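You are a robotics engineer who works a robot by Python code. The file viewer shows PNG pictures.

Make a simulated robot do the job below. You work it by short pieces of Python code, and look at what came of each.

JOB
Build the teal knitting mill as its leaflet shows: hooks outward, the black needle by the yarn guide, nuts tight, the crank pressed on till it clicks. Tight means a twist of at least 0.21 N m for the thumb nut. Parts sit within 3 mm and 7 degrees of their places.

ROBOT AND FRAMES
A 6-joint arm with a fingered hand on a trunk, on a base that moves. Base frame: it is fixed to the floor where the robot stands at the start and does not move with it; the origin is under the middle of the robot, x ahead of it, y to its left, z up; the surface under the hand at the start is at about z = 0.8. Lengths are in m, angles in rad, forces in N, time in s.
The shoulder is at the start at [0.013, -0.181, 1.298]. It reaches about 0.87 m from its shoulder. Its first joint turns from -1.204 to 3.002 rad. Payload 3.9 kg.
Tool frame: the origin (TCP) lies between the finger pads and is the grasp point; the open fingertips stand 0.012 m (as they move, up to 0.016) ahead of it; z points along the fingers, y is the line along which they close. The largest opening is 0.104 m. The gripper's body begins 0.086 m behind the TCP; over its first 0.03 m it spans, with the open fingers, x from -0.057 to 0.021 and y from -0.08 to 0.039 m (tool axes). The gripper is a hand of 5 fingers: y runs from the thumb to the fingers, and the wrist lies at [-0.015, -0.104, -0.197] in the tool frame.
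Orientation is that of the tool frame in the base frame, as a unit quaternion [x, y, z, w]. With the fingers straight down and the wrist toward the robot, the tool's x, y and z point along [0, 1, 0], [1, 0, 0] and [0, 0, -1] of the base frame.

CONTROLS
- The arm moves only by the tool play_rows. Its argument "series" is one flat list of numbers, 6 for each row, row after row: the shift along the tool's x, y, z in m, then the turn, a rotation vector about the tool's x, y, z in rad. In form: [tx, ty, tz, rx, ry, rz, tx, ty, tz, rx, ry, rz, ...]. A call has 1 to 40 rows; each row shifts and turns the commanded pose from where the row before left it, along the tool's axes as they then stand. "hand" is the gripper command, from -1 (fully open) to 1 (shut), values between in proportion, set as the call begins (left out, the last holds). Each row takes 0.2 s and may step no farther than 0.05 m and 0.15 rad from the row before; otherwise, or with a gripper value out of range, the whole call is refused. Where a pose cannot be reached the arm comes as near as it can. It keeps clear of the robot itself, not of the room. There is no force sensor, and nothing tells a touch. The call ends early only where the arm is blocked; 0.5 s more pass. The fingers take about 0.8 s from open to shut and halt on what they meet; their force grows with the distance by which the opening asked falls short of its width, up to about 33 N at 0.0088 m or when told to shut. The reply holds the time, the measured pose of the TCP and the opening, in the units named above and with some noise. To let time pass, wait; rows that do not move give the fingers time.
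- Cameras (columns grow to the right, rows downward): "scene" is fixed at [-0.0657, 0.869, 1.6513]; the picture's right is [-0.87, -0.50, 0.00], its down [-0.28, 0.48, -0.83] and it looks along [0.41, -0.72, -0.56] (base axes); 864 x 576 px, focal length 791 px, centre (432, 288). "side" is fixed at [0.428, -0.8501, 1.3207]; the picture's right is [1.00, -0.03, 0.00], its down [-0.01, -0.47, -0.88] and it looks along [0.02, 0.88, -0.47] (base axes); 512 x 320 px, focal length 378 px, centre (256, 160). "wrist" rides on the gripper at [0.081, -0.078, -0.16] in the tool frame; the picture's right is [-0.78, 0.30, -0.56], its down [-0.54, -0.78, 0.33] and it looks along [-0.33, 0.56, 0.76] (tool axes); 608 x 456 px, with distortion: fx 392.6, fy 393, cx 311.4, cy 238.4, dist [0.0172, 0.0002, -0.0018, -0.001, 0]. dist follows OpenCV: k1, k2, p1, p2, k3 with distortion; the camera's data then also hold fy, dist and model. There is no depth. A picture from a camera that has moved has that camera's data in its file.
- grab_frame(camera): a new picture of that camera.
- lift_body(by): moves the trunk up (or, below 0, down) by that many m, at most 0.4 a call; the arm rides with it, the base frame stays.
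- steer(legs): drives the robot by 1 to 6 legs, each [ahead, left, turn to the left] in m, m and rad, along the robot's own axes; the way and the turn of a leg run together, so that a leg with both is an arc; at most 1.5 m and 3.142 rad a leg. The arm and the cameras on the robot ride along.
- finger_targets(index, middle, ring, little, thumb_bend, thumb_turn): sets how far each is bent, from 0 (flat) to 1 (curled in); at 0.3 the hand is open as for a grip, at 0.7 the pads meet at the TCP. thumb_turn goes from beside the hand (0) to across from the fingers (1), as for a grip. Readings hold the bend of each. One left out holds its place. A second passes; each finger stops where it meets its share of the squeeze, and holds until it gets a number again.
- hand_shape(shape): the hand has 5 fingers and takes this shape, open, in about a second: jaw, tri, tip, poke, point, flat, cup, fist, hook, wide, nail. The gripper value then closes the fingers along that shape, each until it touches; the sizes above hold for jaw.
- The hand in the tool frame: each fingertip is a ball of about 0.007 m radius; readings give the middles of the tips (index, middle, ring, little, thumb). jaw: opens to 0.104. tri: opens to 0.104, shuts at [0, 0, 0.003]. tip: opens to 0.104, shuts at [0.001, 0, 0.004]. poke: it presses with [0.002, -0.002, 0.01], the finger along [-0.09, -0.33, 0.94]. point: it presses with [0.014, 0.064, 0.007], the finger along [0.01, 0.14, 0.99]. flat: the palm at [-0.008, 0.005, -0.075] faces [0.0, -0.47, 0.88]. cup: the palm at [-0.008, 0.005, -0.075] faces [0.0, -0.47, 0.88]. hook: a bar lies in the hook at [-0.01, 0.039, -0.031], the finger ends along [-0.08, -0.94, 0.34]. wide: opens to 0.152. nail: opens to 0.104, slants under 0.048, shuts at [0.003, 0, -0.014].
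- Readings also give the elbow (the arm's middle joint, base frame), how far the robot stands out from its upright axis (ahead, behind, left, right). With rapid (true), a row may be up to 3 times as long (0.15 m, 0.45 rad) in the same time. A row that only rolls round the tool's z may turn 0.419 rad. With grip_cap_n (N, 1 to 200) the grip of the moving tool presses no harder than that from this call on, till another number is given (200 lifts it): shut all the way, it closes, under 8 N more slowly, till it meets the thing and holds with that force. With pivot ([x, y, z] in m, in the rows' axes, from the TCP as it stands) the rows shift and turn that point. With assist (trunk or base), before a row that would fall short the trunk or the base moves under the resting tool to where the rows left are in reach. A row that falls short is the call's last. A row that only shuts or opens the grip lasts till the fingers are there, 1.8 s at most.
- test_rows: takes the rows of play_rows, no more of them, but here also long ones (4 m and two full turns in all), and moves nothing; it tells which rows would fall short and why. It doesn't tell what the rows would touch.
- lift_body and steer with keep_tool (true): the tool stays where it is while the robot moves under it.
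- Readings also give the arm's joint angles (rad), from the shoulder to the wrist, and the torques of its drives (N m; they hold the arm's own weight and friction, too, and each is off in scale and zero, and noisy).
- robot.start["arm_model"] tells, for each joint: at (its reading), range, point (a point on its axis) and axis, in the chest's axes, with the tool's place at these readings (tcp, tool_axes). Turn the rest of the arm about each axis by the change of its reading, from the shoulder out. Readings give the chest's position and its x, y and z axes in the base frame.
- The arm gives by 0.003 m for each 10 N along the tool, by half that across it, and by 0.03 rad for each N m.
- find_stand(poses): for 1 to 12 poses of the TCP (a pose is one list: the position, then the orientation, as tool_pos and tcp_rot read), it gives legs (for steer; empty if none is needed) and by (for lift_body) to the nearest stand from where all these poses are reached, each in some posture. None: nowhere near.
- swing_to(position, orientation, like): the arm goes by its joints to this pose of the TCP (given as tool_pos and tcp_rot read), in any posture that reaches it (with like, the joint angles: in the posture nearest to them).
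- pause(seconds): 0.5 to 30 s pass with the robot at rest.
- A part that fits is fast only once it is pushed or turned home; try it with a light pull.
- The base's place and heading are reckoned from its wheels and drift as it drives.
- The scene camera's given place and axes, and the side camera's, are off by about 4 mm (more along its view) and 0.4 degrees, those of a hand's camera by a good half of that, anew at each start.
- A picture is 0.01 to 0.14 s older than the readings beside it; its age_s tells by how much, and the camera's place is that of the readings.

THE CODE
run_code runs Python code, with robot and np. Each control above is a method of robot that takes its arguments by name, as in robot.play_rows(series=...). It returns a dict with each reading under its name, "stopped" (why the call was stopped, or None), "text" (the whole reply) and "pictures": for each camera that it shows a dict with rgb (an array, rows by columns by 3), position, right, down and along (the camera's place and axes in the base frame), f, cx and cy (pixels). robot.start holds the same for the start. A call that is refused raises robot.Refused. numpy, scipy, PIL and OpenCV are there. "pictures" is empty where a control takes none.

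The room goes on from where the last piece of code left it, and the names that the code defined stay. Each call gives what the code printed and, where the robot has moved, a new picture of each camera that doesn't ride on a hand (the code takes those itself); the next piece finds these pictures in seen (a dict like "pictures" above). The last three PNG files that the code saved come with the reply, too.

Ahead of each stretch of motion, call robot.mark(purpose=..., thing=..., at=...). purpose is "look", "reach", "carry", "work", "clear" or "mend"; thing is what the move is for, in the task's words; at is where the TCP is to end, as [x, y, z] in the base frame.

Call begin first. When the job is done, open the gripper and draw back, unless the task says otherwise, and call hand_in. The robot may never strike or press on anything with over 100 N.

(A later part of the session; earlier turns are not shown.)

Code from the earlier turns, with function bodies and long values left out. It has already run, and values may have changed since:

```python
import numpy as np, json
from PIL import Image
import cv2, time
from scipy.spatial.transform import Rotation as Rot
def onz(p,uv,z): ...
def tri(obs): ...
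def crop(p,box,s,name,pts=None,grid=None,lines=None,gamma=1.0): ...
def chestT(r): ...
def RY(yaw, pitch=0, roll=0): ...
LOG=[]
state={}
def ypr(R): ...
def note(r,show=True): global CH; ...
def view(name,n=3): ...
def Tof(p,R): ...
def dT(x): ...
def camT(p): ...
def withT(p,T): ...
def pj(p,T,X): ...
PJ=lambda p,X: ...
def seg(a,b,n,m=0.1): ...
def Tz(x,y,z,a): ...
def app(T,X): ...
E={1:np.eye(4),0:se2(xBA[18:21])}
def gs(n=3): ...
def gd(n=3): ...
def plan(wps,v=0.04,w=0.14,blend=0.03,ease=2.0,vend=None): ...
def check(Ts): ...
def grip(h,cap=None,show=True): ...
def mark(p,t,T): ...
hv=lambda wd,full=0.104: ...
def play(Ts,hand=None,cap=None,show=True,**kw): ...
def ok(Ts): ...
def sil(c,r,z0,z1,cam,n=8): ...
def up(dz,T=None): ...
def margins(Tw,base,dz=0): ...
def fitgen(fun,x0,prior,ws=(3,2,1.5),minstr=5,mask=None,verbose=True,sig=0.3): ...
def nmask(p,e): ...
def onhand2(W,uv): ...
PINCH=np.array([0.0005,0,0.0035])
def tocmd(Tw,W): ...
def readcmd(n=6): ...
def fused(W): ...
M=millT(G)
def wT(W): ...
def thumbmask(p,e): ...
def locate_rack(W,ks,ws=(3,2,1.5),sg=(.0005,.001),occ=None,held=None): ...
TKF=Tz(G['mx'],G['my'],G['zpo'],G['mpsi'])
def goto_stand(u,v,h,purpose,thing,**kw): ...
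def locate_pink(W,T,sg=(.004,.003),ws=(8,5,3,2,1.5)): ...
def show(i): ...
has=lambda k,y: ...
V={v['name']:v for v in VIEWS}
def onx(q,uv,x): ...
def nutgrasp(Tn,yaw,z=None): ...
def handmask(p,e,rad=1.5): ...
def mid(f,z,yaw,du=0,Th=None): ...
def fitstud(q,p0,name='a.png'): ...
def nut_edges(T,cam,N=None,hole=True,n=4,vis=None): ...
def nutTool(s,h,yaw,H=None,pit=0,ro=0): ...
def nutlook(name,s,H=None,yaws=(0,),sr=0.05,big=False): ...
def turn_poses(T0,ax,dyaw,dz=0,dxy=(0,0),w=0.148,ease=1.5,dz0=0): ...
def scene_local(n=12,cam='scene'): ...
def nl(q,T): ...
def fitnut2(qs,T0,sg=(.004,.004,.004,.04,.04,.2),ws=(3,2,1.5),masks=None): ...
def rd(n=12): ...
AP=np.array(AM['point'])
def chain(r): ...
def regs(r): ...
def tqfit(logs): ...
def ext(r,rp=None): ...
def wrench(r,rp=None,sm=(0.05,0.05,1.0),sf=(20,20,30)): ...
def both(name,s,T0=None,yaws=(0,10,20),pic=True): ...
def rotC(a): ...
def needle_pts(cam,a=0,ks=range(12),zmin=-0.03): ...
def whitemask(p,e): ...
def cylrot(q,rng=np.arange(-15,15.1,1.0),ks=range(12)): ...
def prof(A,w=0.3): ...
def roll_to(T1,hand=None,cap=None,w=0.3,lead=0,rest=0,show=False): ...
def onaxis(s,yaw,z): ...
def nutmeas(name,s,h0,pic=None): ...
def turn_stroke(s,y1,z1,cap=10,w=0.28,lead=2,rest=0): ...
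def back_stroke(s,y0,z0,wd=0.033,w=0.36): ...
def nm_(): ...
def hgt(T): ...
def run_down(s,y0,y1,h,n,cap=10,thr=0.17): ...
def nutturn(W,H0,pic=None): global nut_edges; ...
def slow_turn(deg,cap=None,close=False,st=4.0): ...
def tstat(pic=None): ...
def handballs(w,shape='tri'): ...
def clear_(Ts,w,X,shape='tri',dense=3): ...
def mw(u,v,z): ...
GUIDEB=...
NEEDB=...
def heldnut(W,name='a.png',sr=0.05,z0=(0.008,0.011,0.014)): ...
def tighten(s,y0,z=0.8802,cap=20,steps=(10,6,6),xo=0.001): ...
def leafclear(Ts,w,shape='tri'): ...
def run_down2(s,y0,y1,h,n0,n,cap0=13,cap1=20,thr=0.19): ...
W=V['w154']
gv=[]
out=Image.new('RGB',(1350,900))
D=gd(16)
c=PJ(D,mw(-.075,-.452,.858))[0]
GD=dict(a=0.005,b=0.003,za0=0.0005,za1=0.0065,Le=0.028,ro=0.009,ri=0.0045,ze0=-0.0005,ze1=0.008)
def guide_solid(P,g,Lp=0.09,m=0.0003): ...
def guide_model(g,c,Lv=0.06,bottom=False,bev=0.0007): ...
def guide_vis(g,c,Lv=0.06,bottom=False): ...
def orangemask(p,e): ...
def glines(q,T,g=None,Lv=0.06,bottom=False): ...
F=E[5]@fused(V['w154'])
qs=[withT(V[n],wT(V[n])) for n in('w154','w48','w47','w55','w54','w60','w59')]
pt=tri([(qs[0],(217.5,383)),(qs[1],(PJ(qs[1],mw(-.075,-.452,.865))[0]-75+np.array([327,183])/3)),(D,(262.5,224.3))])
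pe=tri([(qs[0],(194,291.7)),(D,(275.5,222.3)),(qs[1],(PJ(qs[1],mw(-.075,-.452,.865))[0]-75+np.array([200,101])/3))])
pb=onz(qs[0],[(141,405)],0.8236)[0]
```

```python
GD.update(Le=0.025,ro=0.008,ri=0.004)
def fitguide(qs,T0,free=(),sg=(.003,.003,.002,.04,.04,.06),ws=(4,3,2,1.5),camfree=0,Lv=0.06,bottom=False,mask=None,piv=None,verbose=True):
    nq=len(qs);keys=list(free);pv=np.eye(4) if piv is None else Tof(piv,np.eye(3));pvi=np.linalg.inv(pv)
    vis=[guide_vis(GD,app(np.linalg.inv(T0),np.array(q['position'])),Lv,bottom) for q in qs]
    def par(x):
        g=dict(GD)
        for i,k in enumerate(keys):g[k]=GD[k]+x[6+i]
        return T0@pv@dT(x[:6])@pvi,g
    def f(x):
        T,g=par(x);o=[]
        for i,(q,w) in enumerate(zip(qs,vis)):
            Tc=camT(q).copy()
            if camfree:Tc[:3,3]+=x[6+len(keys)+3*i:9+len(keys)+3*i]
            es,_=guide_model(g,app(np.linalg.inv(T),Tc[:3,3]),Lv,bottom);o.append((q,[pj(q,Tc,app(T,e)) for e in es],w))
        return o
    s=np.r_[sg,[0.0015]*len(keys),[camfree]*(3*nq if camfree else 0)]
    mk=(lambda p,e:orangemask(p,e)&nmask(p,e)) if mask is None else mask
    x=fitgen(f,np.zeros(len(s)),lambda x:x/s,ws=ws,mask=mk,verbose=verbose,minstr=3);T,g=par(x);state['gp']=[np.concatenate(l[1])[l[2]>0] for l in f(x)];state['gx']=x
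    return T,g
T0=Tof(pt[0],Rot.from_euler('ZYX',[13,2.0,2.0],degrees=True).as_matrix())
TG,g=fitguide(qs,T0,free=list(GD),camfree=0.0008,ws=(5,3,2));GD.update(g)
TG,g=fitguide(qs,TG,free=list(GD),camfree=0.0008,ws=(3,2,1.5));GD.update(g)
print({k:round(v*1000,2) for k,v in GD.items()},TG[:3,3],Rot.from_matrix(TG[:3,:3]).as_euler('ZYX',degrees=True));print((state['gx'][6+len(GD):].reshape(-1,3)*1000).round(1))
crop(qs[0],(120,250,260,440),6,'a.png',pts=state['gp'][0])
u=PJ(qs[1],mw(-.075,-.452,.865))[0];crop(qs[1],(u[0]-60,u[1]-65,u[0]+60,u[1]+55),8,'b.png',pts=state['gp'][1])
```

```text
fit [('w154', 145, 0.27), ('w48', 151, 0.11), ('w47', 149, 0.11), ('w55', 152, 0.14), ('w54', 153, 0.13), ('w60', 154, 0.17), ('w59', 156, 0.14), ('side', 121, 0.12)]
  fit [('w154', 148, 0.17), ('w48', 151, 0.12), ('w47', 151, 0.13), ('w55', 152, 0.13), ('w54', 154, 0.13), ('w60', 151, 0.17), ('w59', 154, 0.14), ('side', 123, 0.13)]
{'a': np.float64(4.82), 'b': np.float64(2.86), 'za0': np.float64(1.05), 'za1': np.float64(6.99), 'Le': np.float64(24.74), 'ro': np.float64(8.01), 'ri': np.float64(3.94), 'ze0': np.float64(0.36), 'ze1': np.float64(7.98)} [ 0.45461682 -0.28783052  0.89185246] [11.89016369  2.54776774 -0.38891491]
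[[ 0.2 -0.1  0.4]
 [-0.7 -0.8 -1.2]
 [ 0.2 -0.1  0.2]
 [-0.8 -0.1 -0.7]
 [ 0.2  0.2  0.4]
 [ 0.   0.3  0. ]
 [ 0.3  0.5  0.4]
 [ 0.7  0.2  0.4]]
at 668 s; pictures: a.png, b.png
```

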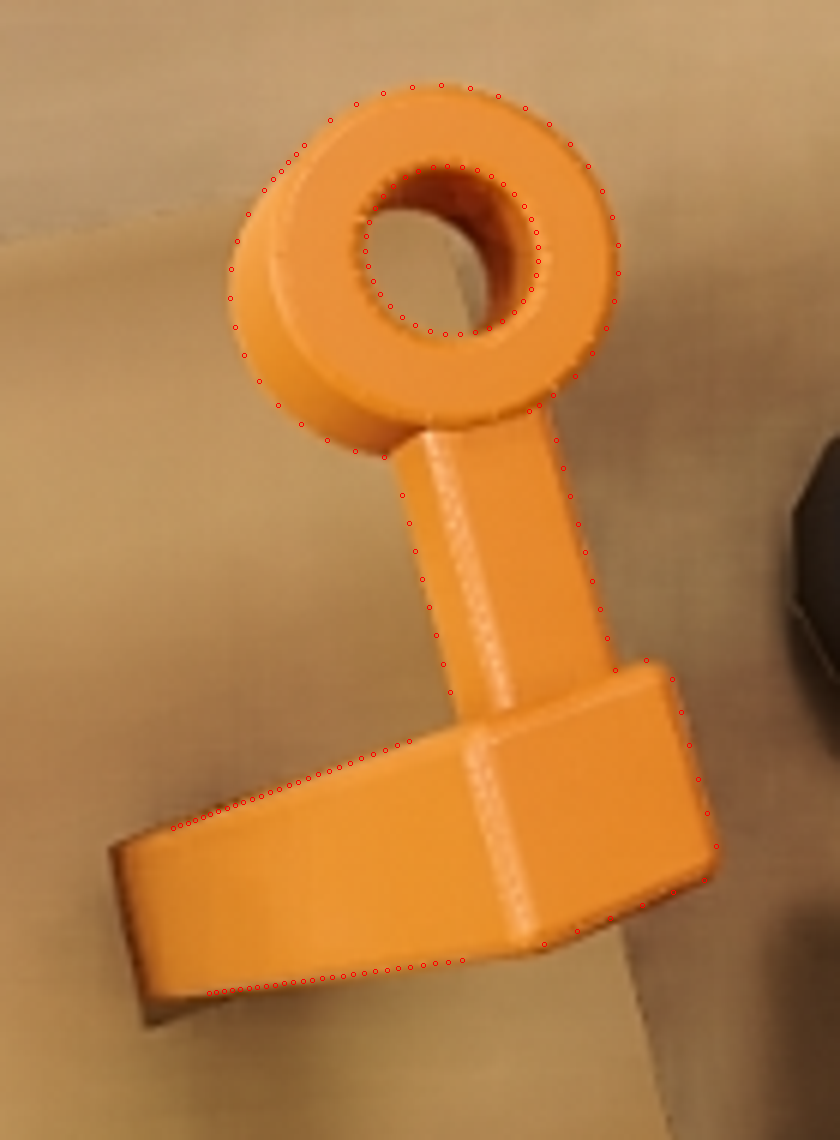

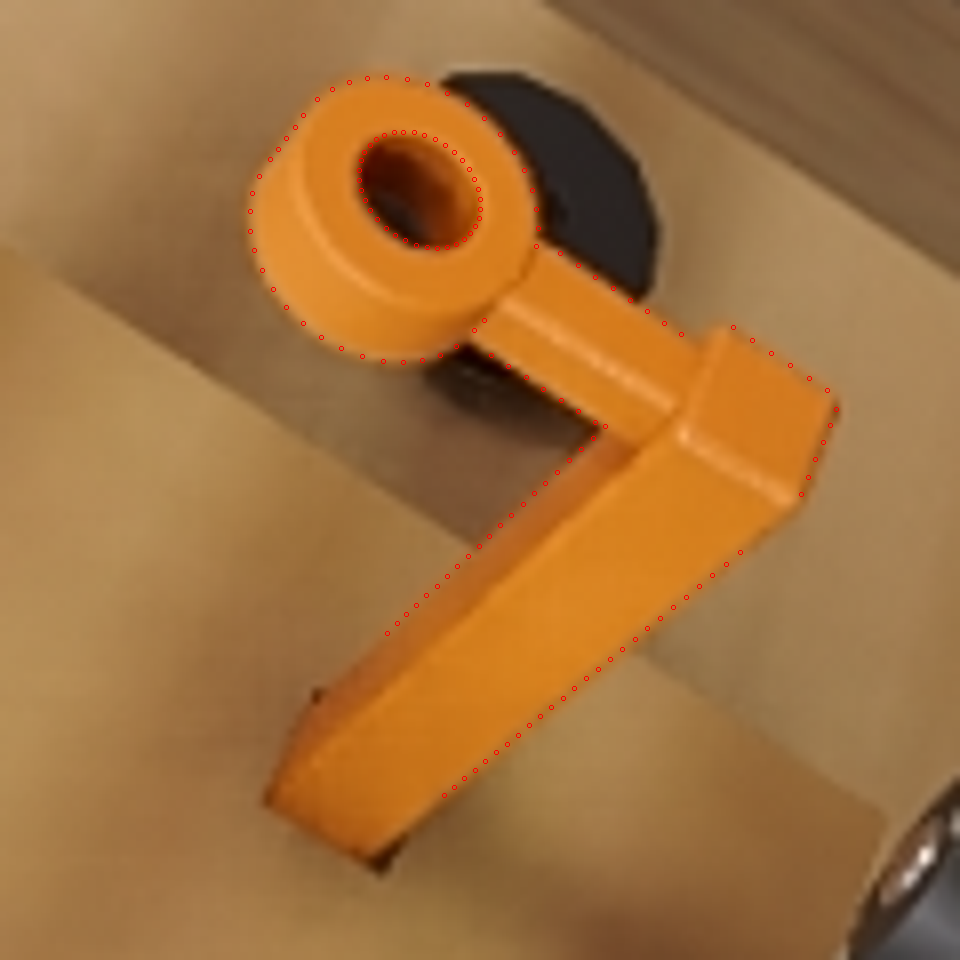

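```python
SG=(-0.56,0.04,25)
state['cmd']=Tof(state['cmd'][:3,3],readcmd()[0][:3,:3])
T1=up(0.02);T1[:3,:3]=RY(68);T2=up(0.06);T2[:3,:3]=RY(96);T2[:3,3]+=M[:3,1]*-0.02
Ts=[state['cmd']@Tz(0,0,0,-0.02)]+plan([T1,T2],v=[0.011,0.02],w=0.145);bad=ok(Ts);cn=clear_(Ts,0.036,NEEDB);print(len(Ts),bad,cn,clear_(Ts[-1:],0.104,NEEDB,'tip'))
if not bad and cn[0]>0.005:
    mark('clear','thumb nut',Ts[-1]);play(Ts,hand=hv(0.036))
    mark('reach','yarn guide',Ts[-1]);note(robot.hand_shape(shape='tip'))
    goto_stand(*SG,'reach','yarn guide')
    nm=nm_();W=V[nm]=view(nm);F=E[7]@fused(W)
    qp=locate_pink(W,TKF,sg=(.005,.005),ws=(10,8,5,3,2,1.5));print((W['Tt'][:3,3]-F[:3,3])*1000,ypr(W['Tt'][:3,:3]),ypr(F[:3,:3]))
    crop(W,(0,0,608,456),2,'a.png',pts=qp['pts'])
```

```text
9 None (0.0111, 0, [0.0, -0.034, -0.031, 0.011]) (0.0594, 0, [0.0, 0.06, 0.004, 0.007])
t 670.2 stop None p [0.5095 0.1776 0.9415] ypr [95.96 -0.22 -0.13] w 0.0359 q [-0.304, 1.438, 0.0, 1.847, 1.7, -0.721, -0.576]
  err(tool axes) mm [ 0.6 -1.1 -1.9] deg [-0.22 -0.13  0.04]
t 671.1 stop None p [0.5093 0.1776 0.9418] ypr [95.84 -0.23 -0.01] w 0.0967 q [-0.305, 1.44, 0.0, 1.847, 1.702, -0.719, -0.574]
hand ends at [-0.01  -0.189  0.94 ] leaflet 0.257
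t 673.5 stop None p [ 0.4523 -0.0117  0.9413] ypr [79.22 -0.22  0.14] w 0.0976 q [-0.305, 1.44, 0.0, 1.847, 1.702, -0.719, -0.574]
[-0.1416, 0.0553, 0.719]
0.00020766139092873927 [ 0.45060132 -0.01335618  0.94167857] [ 0.45085357 -0.01401624  0.9396    ]
  pink locate [('w207', 346, 0.12)] [-0.3 -1.4 -0.7  0.  -0.9  0.1]
[ 0.03353906 -1.46526096  0.7085126 ] [79.17 -0.22  0.02] [79.17 -0.22  0.07]
at 678 s; pictures: scene, side, a.png
```

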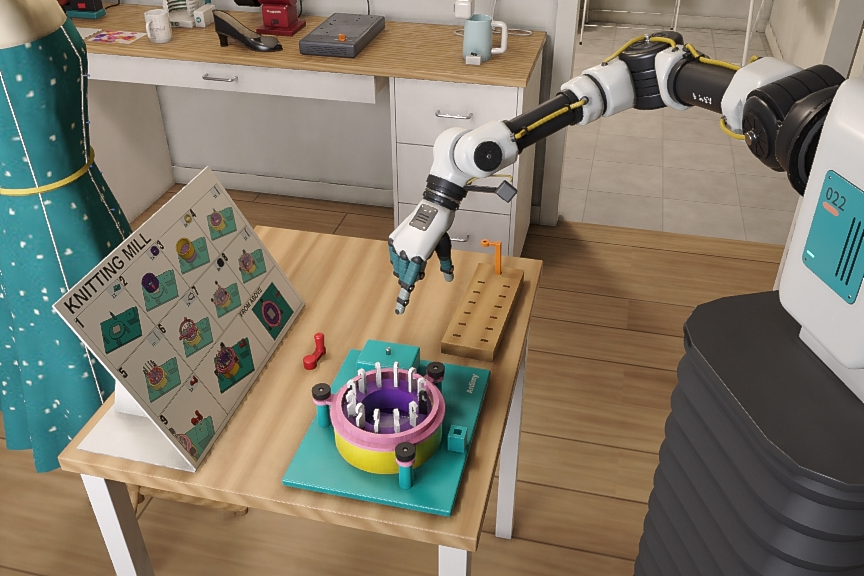

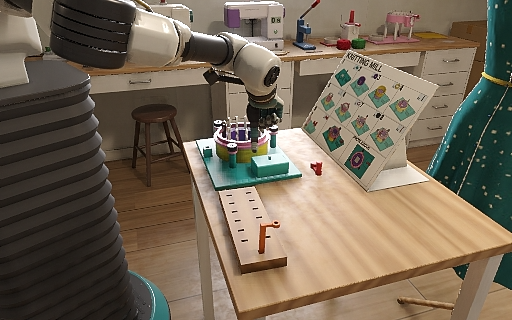

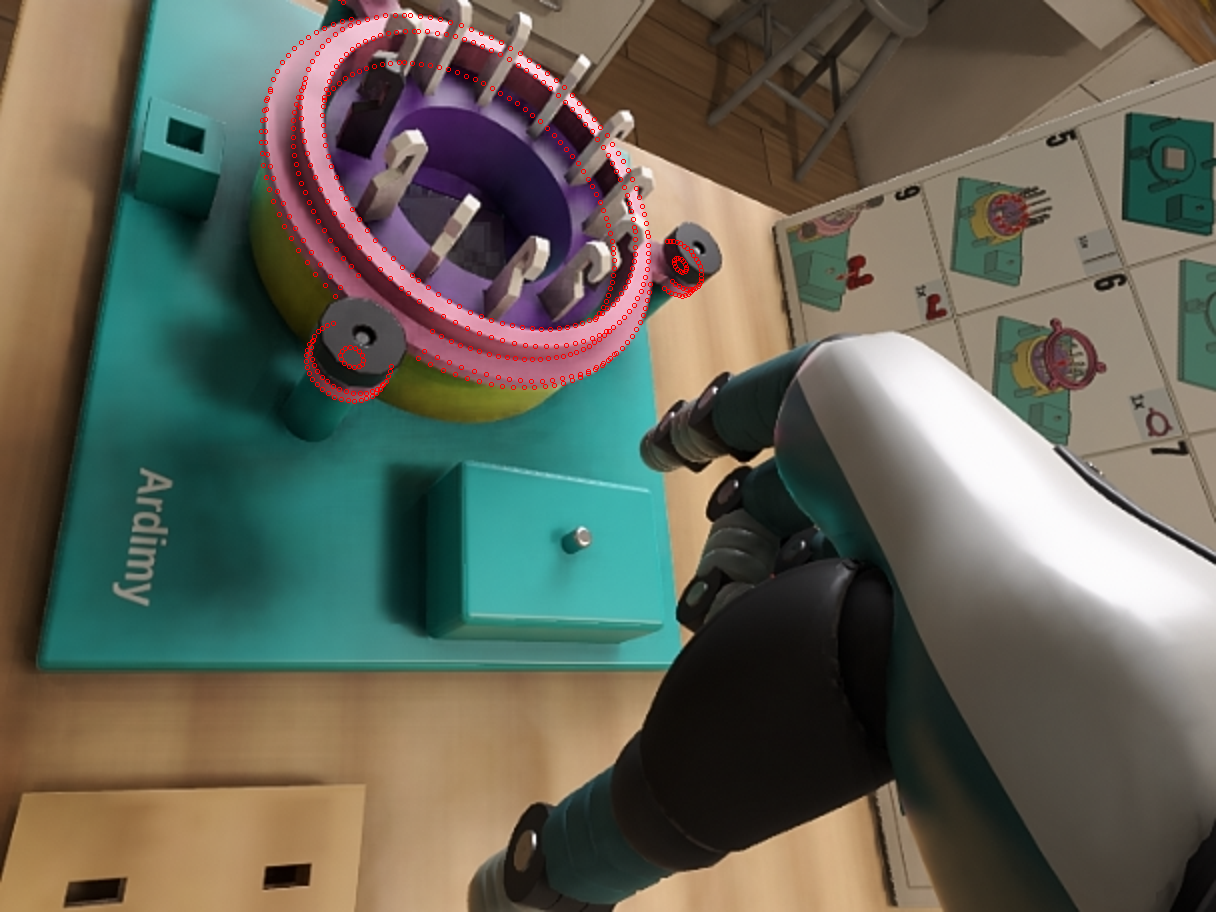

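```python
d=W['Tt'][:3,3]-F[:3,3];E[7]=Tz(d[0],d[1],0,0)@E[7];Ei=np.linalg.inv(E[7]);V['wshaft']=W
print(PINCH)
def guidegrasp(T,depth=0.008,lean=1.0):
    # tool y along the guide's y, tool x away from the eye; pinch centre on the post's axis
    Rg=T[:3,:3];yaw=np.degrees(np.arctan2(Rg[1,1],Rg[0,1]));R1=np.c_[-Rg[:,0],Rg[:,1],-Rg[:,2]];R0=RY(yaw)
    R=R0@cv2.Rodrigues(lean*cv2.Rodrigues(R0.T@R1)[0])[0]
    return Tof(app(T,np.array([0,0,-depth]))-R@np.array([0,0,0.0035]),R)
Tg=guidegrasp(TG);print(Tg[:3,3],ypr(Tg[:3,:3]))
Th=Ei@up(0.024,Tg);a_=state['cmd']
Tm=Tof(a_[:3,3]*0.25+Th[:3,3]*0.75,RY(97,0,0));Tm[2,3]=0.932
Ts=plan([Tm,Th],v=0.04,w=0.14,ease=2.5);bad=ok(Ts+[Ei@Tg,Ei@up(0.05,Tg)]);cg=clear_(Ts,0.03,GUIDEB,'tip');print(len(Ts),bad,check(Ts),cg)
```

```text
[0.0005 0.     0.0035]
[ 0.45442738 -0.28790162  0.88735701] [101.91   0.39   2.55]
10 row 2, 3, 4, 5, 6, 7, 8, 9, 12 (row 2: the arm can't take that pose from this posture; short by 0.007 m and 0.017 rad; another posture of the arm reaches the last pose; with assist the robot looks for a place from which the rows are in reach) (np.float64(0.4474), np.float64(0.0), np.float64(0.57), array([-1.15,  1.93,  0.  ,  0.61,  2.86, -1.43, -2.3 ])) (0.015, 8, [0.0, -0.022, 0.003, 0.008])
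at 680 s; pictures: scene, side
```

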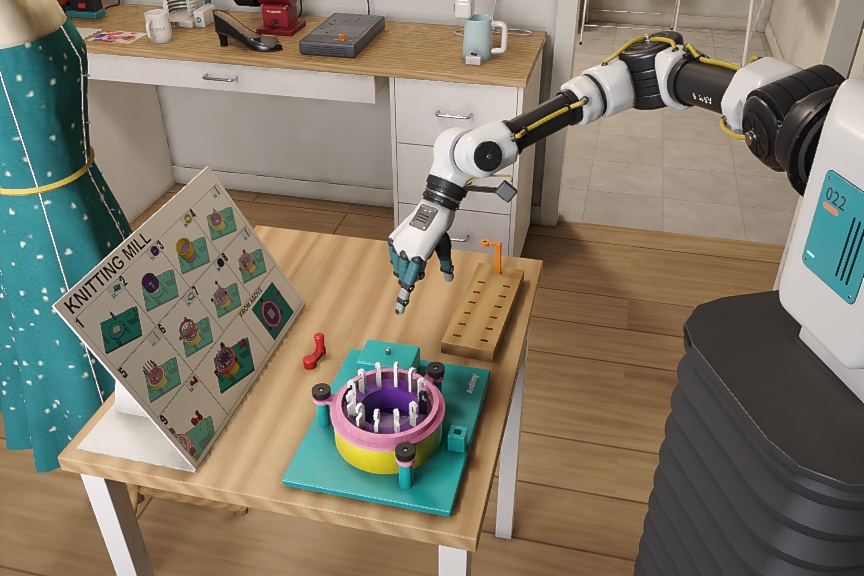

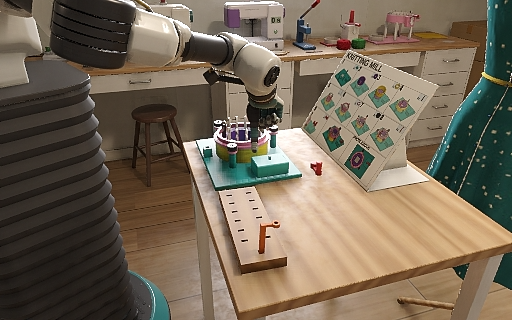

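```python
b0=state['r']['robot x, y, heading'];B0=E[7]@Tz(b0[0],b0[1],0,b0[2]);base=np.array([[B0[0,3],B0[1,3],np.arctan2(B0[1,0],B0[0,0])]])
CHw=E[7]@chestT(state['r']);WR=np.array([-0.015,-0.104,-0.197])
def rho(Tw):
    p=app(np.linalg.inv(CHw),app(Tw,WR))-AP[0];return round(np.hypot(p[0],p[2]),3),round(p[0],3),round(p[1],3),round(p[2],3)
print('now',rho(E[7]@state['cmd']),state['r']['joint angles'])
for nm,T in[('grasp',Tg),('hover',up(0.024,Tg)),('lift',up(0.05,Tg)),('opp',Tg@Tz(0,0,0,np.pi)),('opp lift',up(0.05,Tg@Tz(0,0,0,np.pi)))]:
    m,Q=margins(T[None],base,0);print(nm,rho(T),m.round(2),Q.round(2))
for y in(106,-74):
    for z in(0.89,0.94):
        T=Tof(mw(-0.103,0,z),RY(y));m,Q=margins(T[None],base,0);print('socket',y,z,rho(T),m.round(2),Q.round(2))
print('nut3 hover earlier',[ (r['joint angles']) for r in LOG if abs(r['time']-458.6)<0.05])
```

```text
now (np.float64(0.35), np.float64(0.314), np.float64(-0.405), np.float64(-0.154)) [-0.305, 1.44, 0.0, 1.847, 1.702, -0.719, -0.574]
grasp (np.float64(0.278), np.float64(0.184), np.float64(-0.637), np.float64(-0.209)) [0.27] [[-0.02  1.26  0.    0.8   1.97 -1.56 -1.88]]
hover (np.float64(0.26), np.float64(0.183), np.float64(-0.636), np.float64(-0.185)) [0.31] [[-0.16  1.36  0.    0.87  2.13 -1.51 -1.86]]
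lift (np.float64(0.242), np.float64(0.183), np.float64(-0.636), np.float64(-0.159)) [0.34] [[-0.34  1.49  0.    0.92  2.35 -1.45 -1.88]]
opp (np.float64(0.332), np.float64(0.259), np.float64(-0.44), np.float64(-0.209)) [-0.4] [[-0.77  1.56  0.    1.72  0.96 -1.32  2.51]]
opp lift (np.float64(0.303), np.float64(0.258), np.float64(-0.44), np.float64(-0.159)) [-0.53] [[-0.25  1.15  0.    1.73  0.66 -1.83  2.19]]
socket 106 0.89 (np.float64(0.411), np.float64(0.355), np.float64(-0.219), np.float64(-0.206)) [0.41] [[ 0.07  0.46  0.    2.02  1.01 -1.6  -0.79]]
socket 106 0.94 (np.float64(0.388), np.float64(0.355), np.float64(-0.218), np.float64(-0.156)) [0.36] [[ 0.12  0.54  0.    2.11  1.1  -1.65 -0.66]]
socket -74 0.89 (np.float64(0.464), np.float64(0.416), np.float64(-0.017), np.float64(-0.206)) [-0.12] [[ 0.31 -0.27  0.    1.53 -0.92 -2.04  1.78]]
socket -74 0.94 (np.float64(0.444), np.float64(0.416), np.float64(-0.017), np.float64(-0.156)) [-0.13] [[ 0.37 -0.29  0.    1.61 -1.   -2.14  1.66]]
nut3 hover earlier [[-0.634, 1.253, 0.0, 1.25, 0.593, -0.661, 1.62]]
at 680 s; pictures: none, as the robot has not moved
```

```python
us=np.arange(-0.12,0.061,0.02);vs=np.arange(-0.46,0.01,0.04)
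def fmap(z,yaw,pit=0,ro=0,base=base):
    P_=np.array([Tof(mw(u,v,z),RY(yaw,pit,ro)) for v in vs for u in us]);m,Q=margins(P_,np.repeat(base,len(P_),0),0);m=m.reshape(len(vs),len(us));q2=Q[:,1].reshape(m.shape)
    print('z',z,'yaw',yaw,'pit',pit,'ro',ro,'   u:',us.round(2))
    for v,a,b in zip(vs,m,q2):print('%5.2f'%v,' '.join('%4.2f'%y if x>0.03 else '  . ' for x,y in zip(a,b)))
fmap(0.92,102);fmap(0.92,130);fmap(0.89,90)
```

```text
z 0.92 yaw 102 pit 0 ro 0    u: [-0.12 -0.1  -0.08 -0.06 -0.04 -0.02  0.    0.02  0.04  0.06]
-0.46   .  1.59 1.40 1.27   .    .    .    .    .    . 
-0.42   .    .  1.68 1.42 1.28 1.16   .    .    .    . 
-0.38   .    .    .  1.59 1.38 1.24 1.13 1.02   .    . 
-0.34   .    .    .    .  1.45 1.29 1.17 1.07 0.97   . 
-0.30   .    .    .    .  1.48 1.30 1.17 1.07 0.98 0.90
-0.26   .    .    .    .  1.44 1.26 1.14 1.05 0.96 0.89
-0.22   .    .    .  1.60 1.34 1.19 1.08 0.99 0.92 0.85
-0.18   .    .  1.78 1.36 1.20 1.09 0.99 0.92 0.85 0.79
-0.14   .  1.62 1.29 1.15 1.04 0.96 0.89 0.82 0.77 0.72
-0.10   .  1.13 1.03 0.95 0.88 0.82 0.76 0.72 0.67 0.63
-0.06 0.92 0.86 0.80 0.75 0.71 0.67 0.64 0.60 0.57 0.54
-0.02 0.64 0.61 0.59 0.57 0.55 0.52 0.50 0.48 0.46 0.44
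z 0.92 yaw 130 pit 0 ro 0    u: [-0.12 -0.1  -0.08 -0.06 -0.04 -0.02  0.    0.02  0.04  0.06]
-0.46 1.41 1.27 1.13   .    .    .    .    .    .    . 
-0.42 1.71 1.40   .  1.14   .    .    .    .    .    . 
-0.38   .  1.54 1.34 1.21 1.10   .    .    .    .    . 
-0.34   .  1.73 1.38 1.24 1.13 1.03 0.93   .    .    . 
-0.30   .  1.73 1.38 1.23 1.12 1.03 0.94 0.86   .    . 
-0.26   .  1.56 1.33 1.19 1.09 1.00 0.92 0.84 0.77   . 
-0.22 1.76 1.40 1.23 1.12 1.02 0.94 0.87 0.81 0.74 0.68
-0.18 1.40 1.23 1.11 1.02 0.94 0.87 0.81 0.75 0.70 0.64
-0.14 1.17 1.06 0.97 0.90 0.83 0.78 0.73 0.68 0.63 0.59
-0.10 0.95 0.88 0.82 0.77 0.72 0.67 0.63 0.59 0.56 0.52
-0.06 0.75 0.71 0.67 0.63 0.60 0.56 0.53 0.51 0.48 0.45
-0.02 0.55 0.53 0.51 0.49 0.47 0.45 0.43 0.41 0.39 0.38
z 0.89 yaw 90 pit 0 ro 0    u: [-0.12 -0.1  -0.08 -0.06 -0.04 -0.02  0.    0.02  0.04  0.06]
-0.46   .  1.55   .    .    .    .    .    .    .    . 
-0.42   .    .    .    .  1.30 1.19   .    .    .    . 
-0.38   .    .    .  1.59   .  1.27 1.16   .    .    . 
-0.34   .    .    .    .    .  1.31 1.19   .  1.01 0.92
-0.30   .    .    .    .    .    .    .    .  1.01 0.93
-0.26   .    .    .    .    .    .    .  1.06 0.98 0.91
-0.22   .    .    .    .  1.34   .  1.09 1.00 0.93 0.86
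-0.18   .    .  1.73 1.34   .  1.08 0.99 0.92 0.86 0.80
-0.14   .    .  1.23 1.11 1.01 0.94 0.87 0.82 0.77 0.72
-0.10 1.13 1.04 0.96 0.90 0.84 0.79 0.74 0.70 0.66 0.63
-0.06 0.81 0.77 0.73 0.70 0.67 0.64 0.61 0.58 0.56 0.53
-0.02 0.54 0.53 0.53 0.51 0.50 0.49 0.47 0.46 0.44 0.43
at 680 s; pictures: none, as the robot has not moved
```

```python
wps=[Ei@Tof(mw(-0.002,-0.30,0.928),RY(92,0,1)),Ei@Tof(mw(-0.035,-0.405,0.919),RY(102,0.3,2)),Th]
Ts=plan(wps,v=[0.036,0.036,0.022],w=0.13,ease=2.2);bad=ok(Ts+[Ei@Tg,Ei@up(0.028,Tg)]);cg=clear_(Ts,0.03,GUIDEB,'tip');print(len(Ts),bad,check(Ts),cg)
if not bad and cg[0]>0.008:
    mark('reach','yarn guide',Ei@Tg);play(Ts+[Ts[-1]],hand=hv(0.030),cap=6)
    nm=nm_();W=V[nm]=view(nm);q=withT(W,wT(W));print(nm,W['r']['fingertips'])
    crop(W,(0,0,608,456),2,'a.png',grid=50,pts=glines(q,TG))
```

```text
12 None (np.float64(0.0), np.float64(0.48), np.float64(0.19), array([-0.18,  1.37,  0.  ,  0.89,  2.16, -1.49, -1.86])) (0.011, 9, [0.0, -0.022, 0.003, 0.008])
t 685.0 stop None p [ 0.4566 -0.2848  0.9118] ypr [101.84   0.32   2.45] w 0.0294 q [-0.215, 1.389, 0.0, 0.908, 2.192, -1.473, -1.855]
  err(tool axes) mm [-2.4 -1.3 -0.5] deg [-0.07 -0.09  0.12]
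w208 [[0.0, 0.0216, 0.0038], [-0.0091, -0.0037, -0.0479], [-0.0248, -0.0069, -0.0563], [-0.0362, -0.0075, -0.0616], [-0.0007, -0.0234, 0.0031]]
at 685 s; pictures: scene, side, a.png
```

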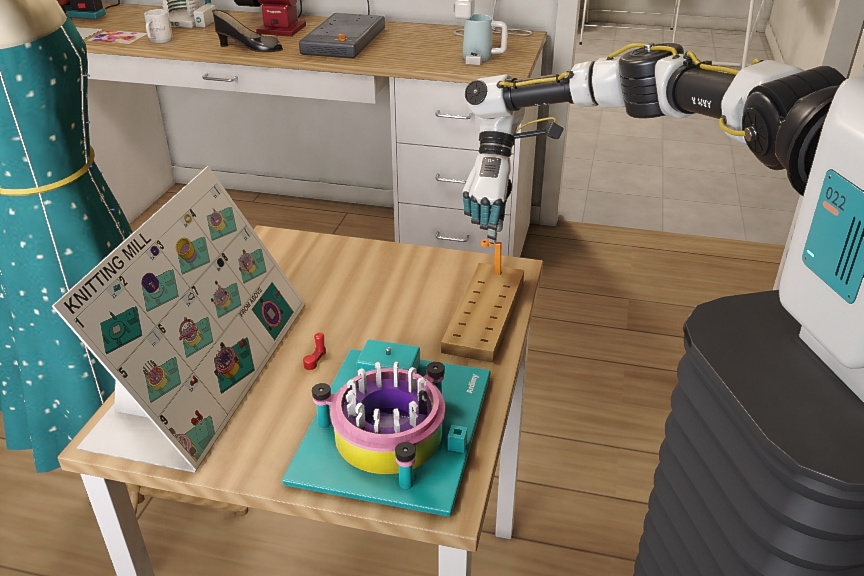

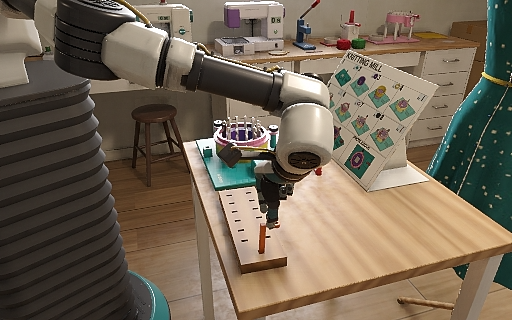

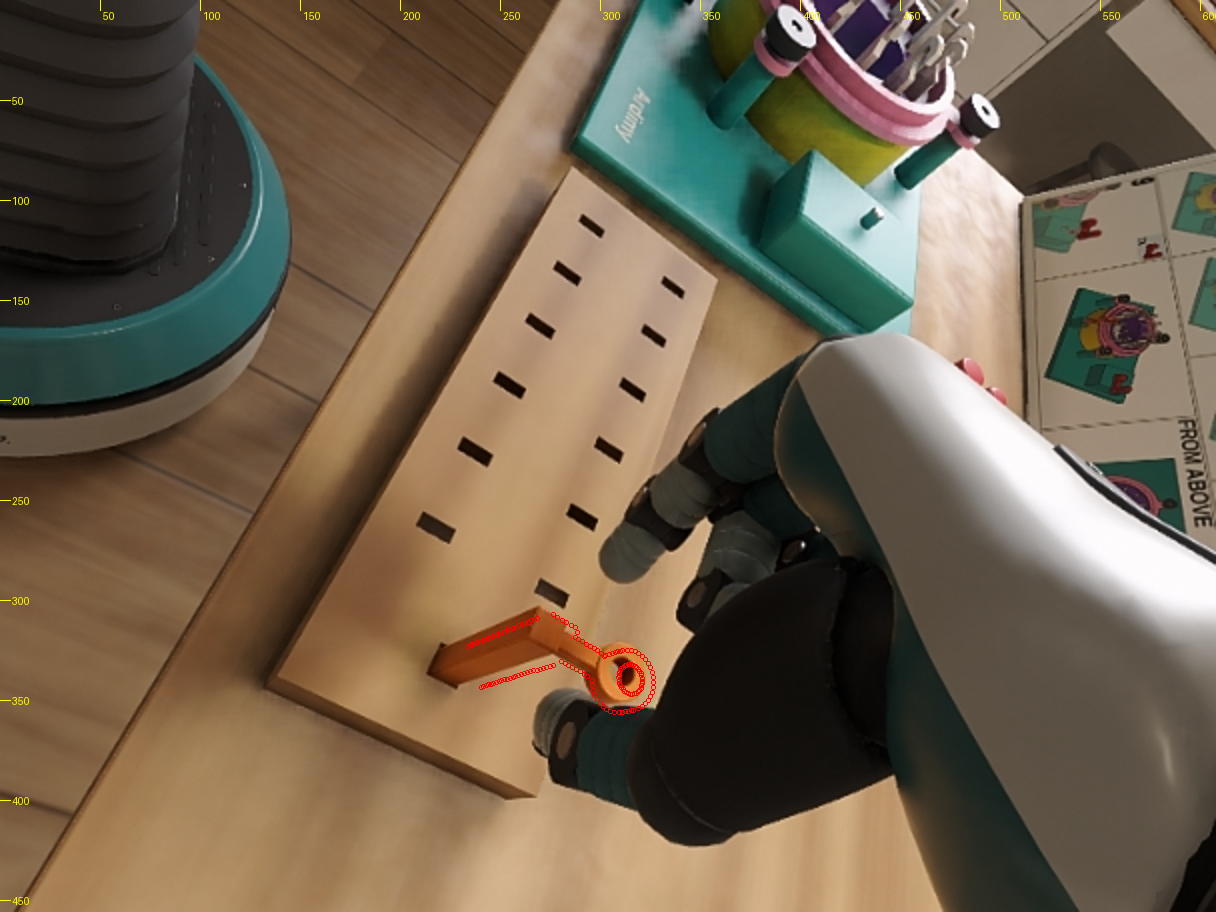

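```python
q=locate_rack(W,[],sg=(.003,.003),ws=(8,6,4,3,2,1.5));print(W['Tt'][:3,3],ypr(W['Tt'][:3,:3]))
def gmask(p,e):
    a=p['rgb'].astype(float);m=((a[...,0]>a[...,1]*1.5)&(a[...,0]>50)&(a[...,0]>a[...,2]*2.3)).astype(np.uint8);m=cv2.dilate(m,np.ones((5,5),np.uint8))
    ij=np.clip(np.round(e).astype(int),0,[m.shape[1]-1,m.shape[0]-1]);return (m[ij[:,1],ij[:,0]]>0)&thumbmask(p,e)
Tg2,_=fitguide([q],TG,sg=(.001,.001,.0007,.01,.01,.02),mask=gmask,ws=(4,3,2,1.5));print((Tg2[:3,3]-TG[:3,3])*1000,Rot.from_matrix(Tg2[:3,:3]).as_euler('ZYX',degrees=True))
crop(W,(200,280,340,370),8,'a.png',pts=state['gp'][0],gamma=0.7)
print(app(np.linalg.inv(W['Tt']),Tg2[:3,3]))
```

```text
rack locate [('w208', 216, 0.15)] [-2.8 -1.1  1.5  0.1  0.3 -1.3]
[ 0.45986391 -0.28962838  0.90970519] [101.87   0.32   2.47]
  fit [('w208', 141, 0.17)]
[-0.86721889 -1.10539859 -0.68760308] [12.22287627  2.17667142  0.16111315]
[0.00503832 0.00203783 0.01876356]
at 685 s; pictures: a.png
```

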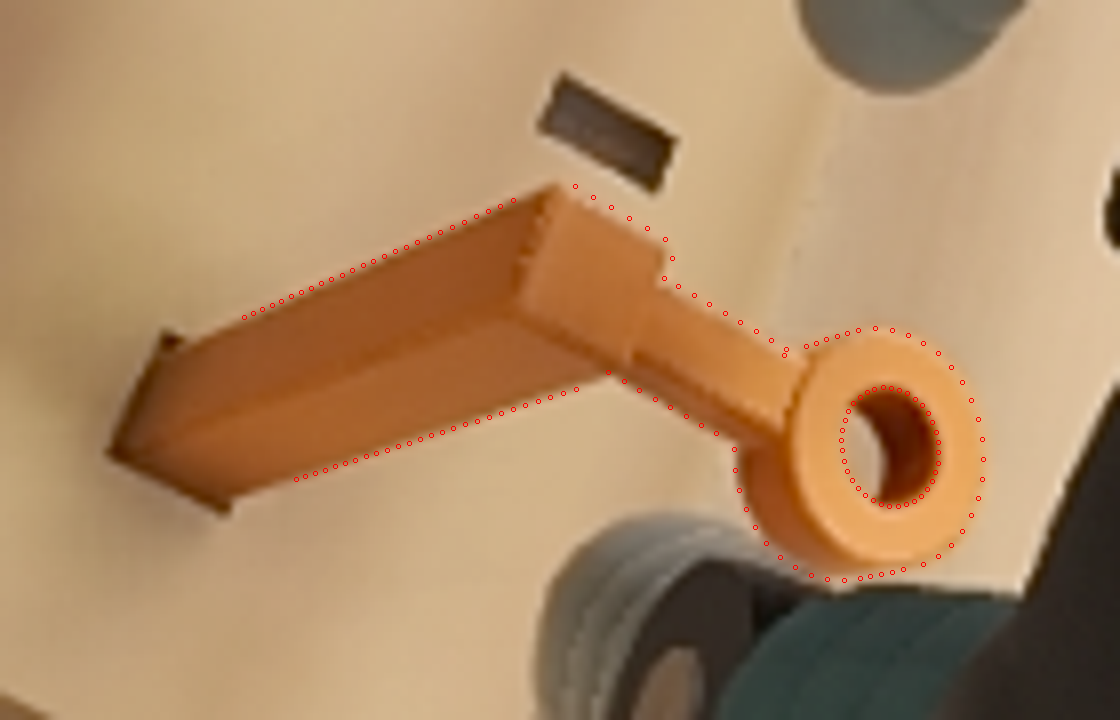

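```python
TG=Tg2;Tg=guidegrasp(TG,0.009);Tc=tocmd(Tg,W)
Ts=plan([up(0.012,Tc),Tc],v=[0.007,0.005],ease=1.5);bad=ok(Ts);print(len(Ts),bad,check(Ts))
if not bad:
    mark('reach','yarn guide',Tc);play(Ts+[Ts[-1]])
    nm=nm_();W=V[nm]=view(nm);q=locate_rack(W,[],sg=(.003,.003),ws=(8,6,4,3,2,1.5))
    Tg2,_=fitguide([q],TG,sg=(.001,.001,.0007,.01,.01,.02),mask=gmask,ws=(3,2,1.5));Hg=np.linalg.inv(W['Tt'])@Tg2;print(nm,app(Hg,np.array([0,0,-0.009])),Rot.from_matrix(Hg[:3,:3]@np.diag([-1.,1,-1])).as_rotvec(degrees=True),W['r']['fingertips'])
    crop(W,(210,250,360,380),7,'a.png',pts=state['gp'][0],gamma=0.7)
```

```text
6 None (np.float64(0.0001), np.float64(0.51), np.float64(0.03), array([-0.15,  1.31,  0.  ,  0.87,  2.1 , -1.49, -1.88]))
t 687.2 stop None p [ 0.4471 -0.2837  0.8878] ypr [102.4   -0.12   2.18] w 0.0294 q [-0.222, 1.347, 0.0, 0.913, 2.166, -1.447, -1.88]
  err(tool axes) mm [ 0.5 -0.2 -0.5] deg [-0.03 -0.08 -0.1 ]
  rack locate [('w209', 199, 0.16)] [-3.9 -0.2  1.8  1.1  0.5 -1.6]
  fit [('w209', 86, 0.18)]
w209 [-0.00228495 -0.00159105  0.00454854] [-0.65015906 -0.49141655  0.36455012] [[0.0, 0.0216, 0.0038], [-0.0091, -0.0037, -0.0479], [-0.0248, -0.0069, -0.0563], [-0.0362, -0.0075, -0.0616], [-0.0007, -0.0234, 0.0031]]
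at 687 s; pictures: scene, side, a.png
```

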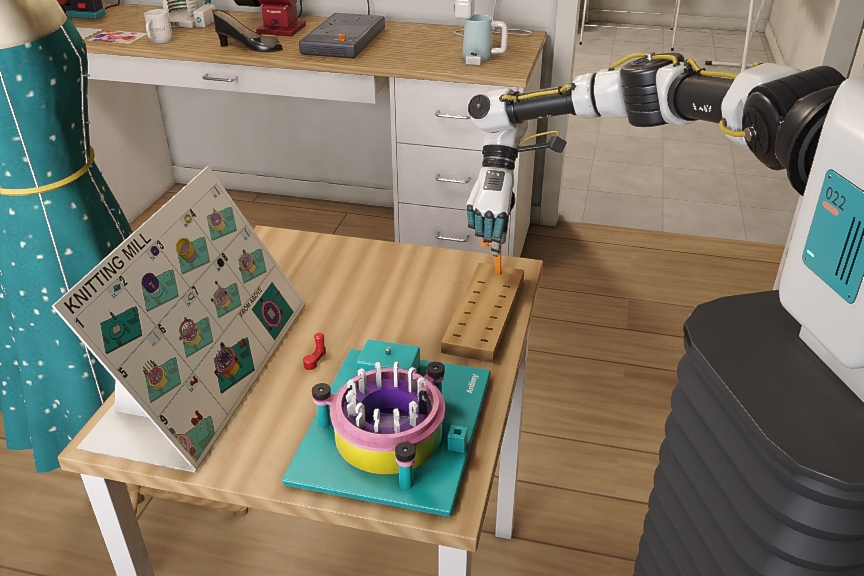

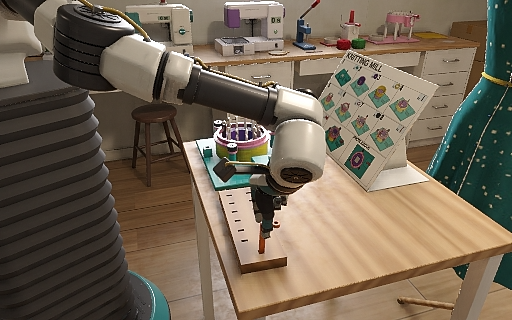

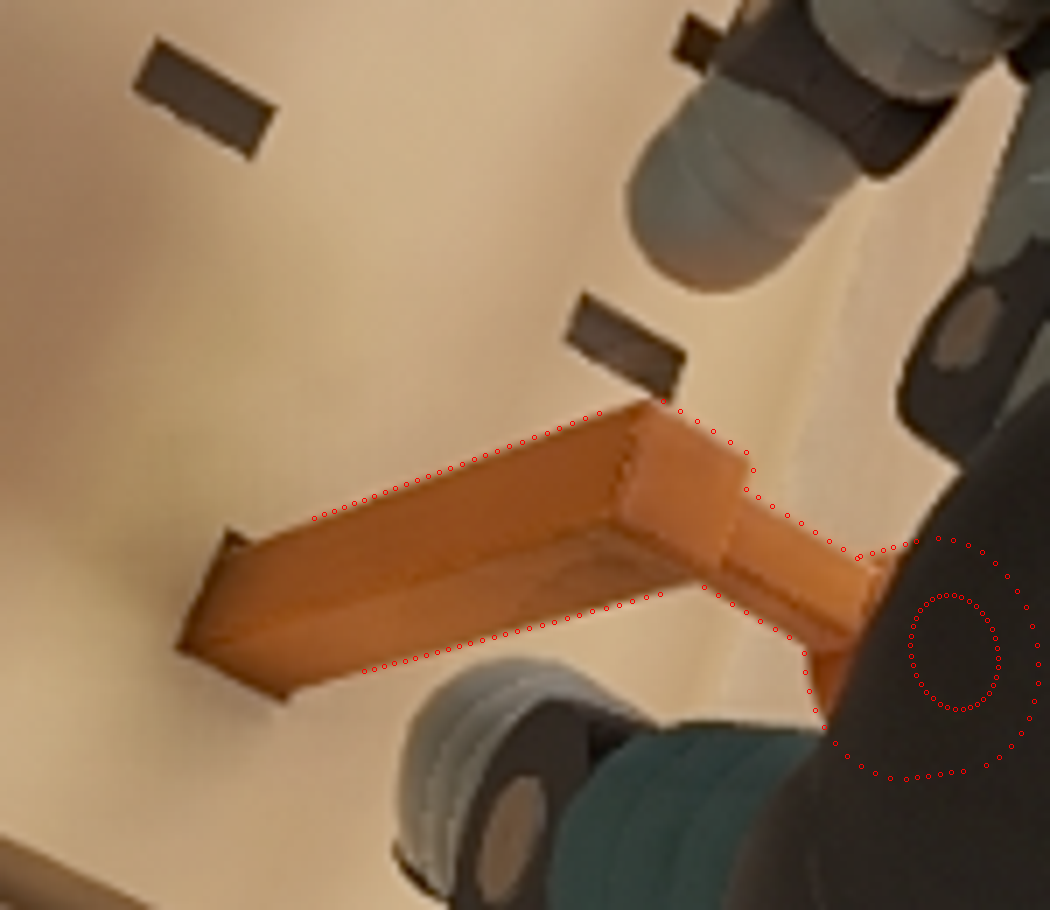

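```python
Tc=state['cmd']@Tz(-0.003,-0.0012,0.0003,0)
mark('reach','yarn guide',Tc);play([Tc,Tc],hand=hv(0.019),show=False)
grip(1,5.5)
nm=nm_();W=V[nm]=view(nm);q=locate_rack(W,[],sg=(.003,.003),ws=(8,6,4,3,2,1.5))
def gmask2(p,e):return gmask(p,e)&(handmask(p,e) if p['name'][0]=='w' else True)&(e[:,0]<330 if p['name'][0]=='w' else True)
Tg2,_=fitguide([q],Tg2,sg=(.001,.001,.0007,.02,.02,.05),mask=gmask2,ws=(4,3,2,1.5));Hg=np.linalg.inv(W['Tt'])@Tg2
def hprint(H):print('  pinch pt',(app(H,np.array([0,0,-0.009]))*1000).round(1),'rot',Rot.from_matrix(H[:3,:3]@np.diag([-1.,1,-1])).as_rotvec(degrees=True).round(1),(np.array(state['r']['fingertips'])[[0,4]]*1000).round(1).tolist())
hprint(Hg);print(Rot.from_matrix(Tg2[:3,:3]).as_euler('ZYX',degrees=True))
crop(W,(210,250,360,380),7,'a.png',pts=state['gp'][0],gamma=0.7)
```

```text
t 689.7 stop None p [ 0.449  -0.2839  0.8873] ypr [102.4   -0.24   2.16] w 0.0027 q [-0.168, 1.323, 0.0, 0.888, 2.117, -1.477, -1.874]
  err(tool axes) mm [ 1.7  0.4 -0.3] deg [-0.14 -0.09 -0.1 ]
  bend [0.66, 0.97, 0.99, 1.0, 0.69, 1.0] tips [[0.0007, 0.0101, 0.0043], [-0.0093, -0.0038, -0.053], [-0.0251, -0.0065, -0.0612], [-0.0366, -0.0075, -0.0664], [0.0, -0.01, 0.0039]]
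  rack locate [('w210', 192, 0.14)] [-4.2 -1.   1.7  0.6  0.6 -0.2]
  fit [('w210', 43, 0.06)]
  pinch pt [ 0.7 -0.1  4.1] rot [-0.5 -1.2 -2.2] [[0.7, 10.1, 4.3], [0.0, -10.0, 3.9]]
[14.55626117  0.98089281  0.6494858 ]
at 690 s; pictures: scene, side, a.png
```

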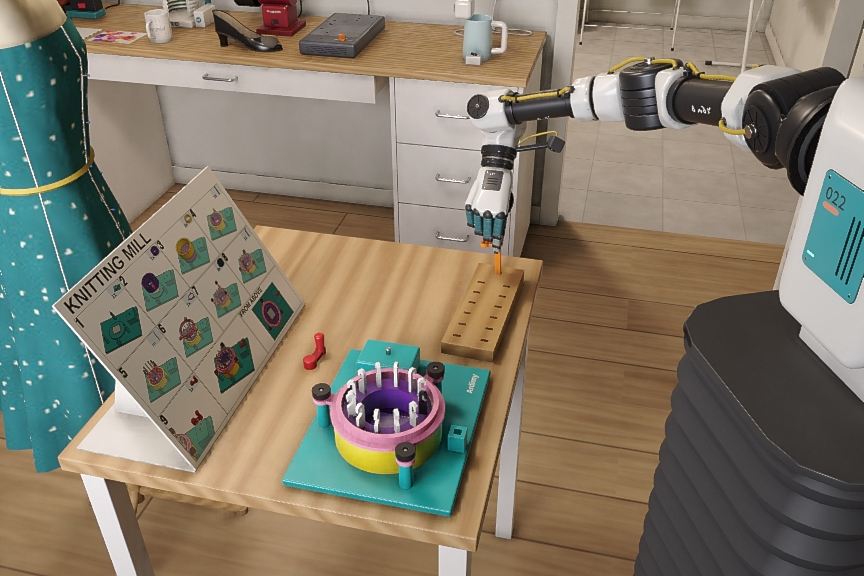

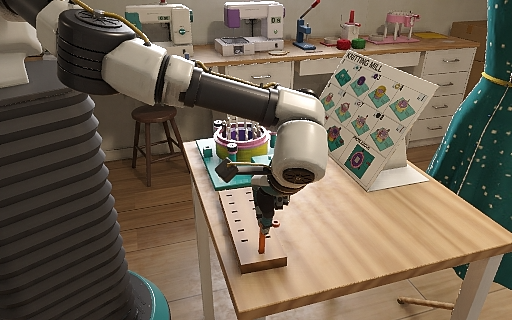

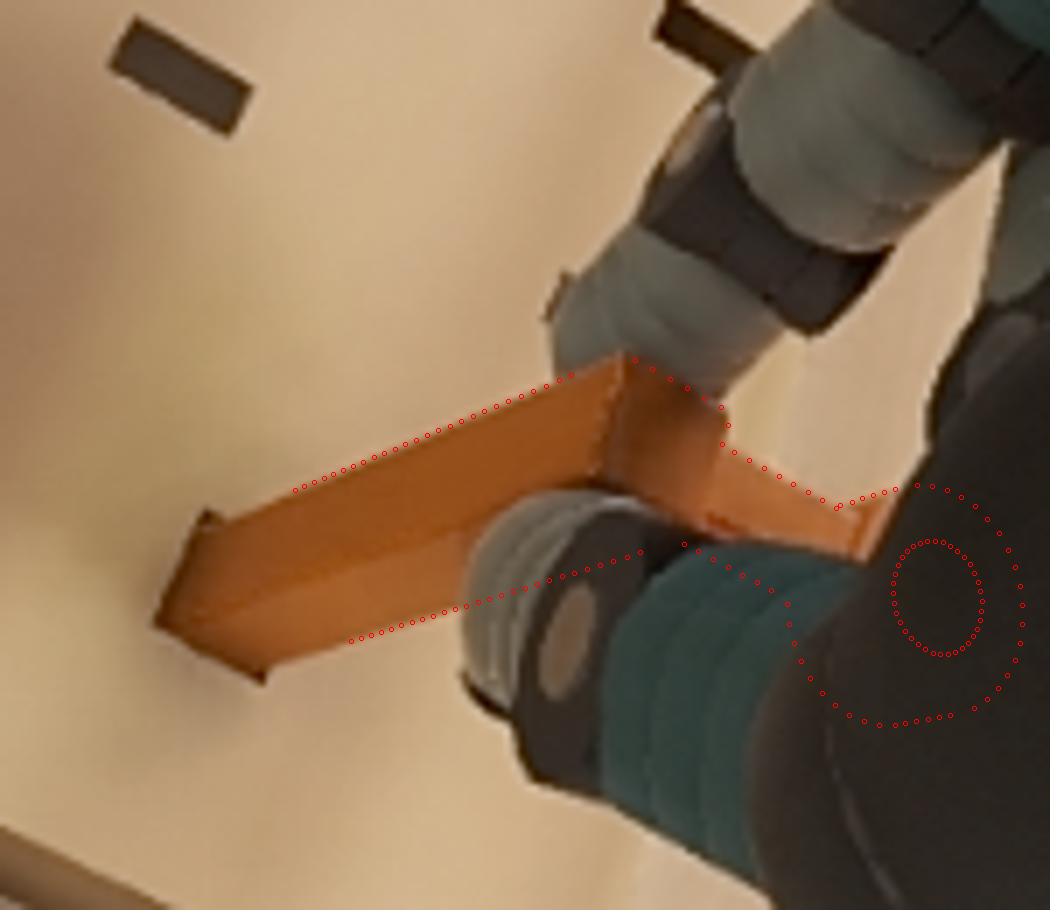

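```python
Tc=up(0.031);Tc[:3,3]+=M[:3,0]*0.0005
Ts=plan([Tc],v=0.007,ease=1.5);bad=ok(Ts);print(bad,check(Ts))
if not bad:
    mark('carry','yarn guide',Tc);play(Ts+[Ts[-1]])
    nm=nm_();W=V[nm]=view(nm);q=locate_rack(W,[],sg=(.003,.003),ws=(8,6,4,3,2,1.5))
    S=gs(10);S['name']='scene';D=gd(12);D['name']='side'
    Tg3=W['Tt']@Hg
    crop(W,(190,250,360,380),6,'a.png',pts=glines(q,Tg3,Lv=0.085,bottom=True),gamma=0.7)
    c=PJ(S,Tg3[:3,3])[0];crop(S,(c[0]-35,c[1]-15,c[0]+25,c[1]+55),12,'b.png',pts=glines(S,Tg3,Lv=0.085,bottom=True))
    c=PJ(D,Tg3[:3,3])[0];crop(D,(c[0]-25,c[1]-12,c[0]+25,c[1]+48),14,'c.png',pts=glines(D,Tg3,Lv=0.085,bottom=True))
```

```text
None (np.float64(0.0), np.float64(0.49), np.float64(0.06), array([-0.27,  1.42,  0.  ,  0.91,  2.26, -1.46, -1.88]))
t 691.3 stop None p [ 0.4521 -0.2837  0.918 ] ypr [102.4   -0.12   2.18] w 0.0031 q [-0.354, 1.464, 0.0, 0.941, 2.342, -1.417, -1.895]
  err(tool axes) mm [-0.9 -0.1 -0.1] deg [-0.03 -0.08 -0.1 ]
  rack locate [('w211', 211, 0.15)] [-3.2 -1.1  1.2  0.5  0.4 -1.2]
at 691 s; pictures: scene, side, a.png, b.png, c.png
```

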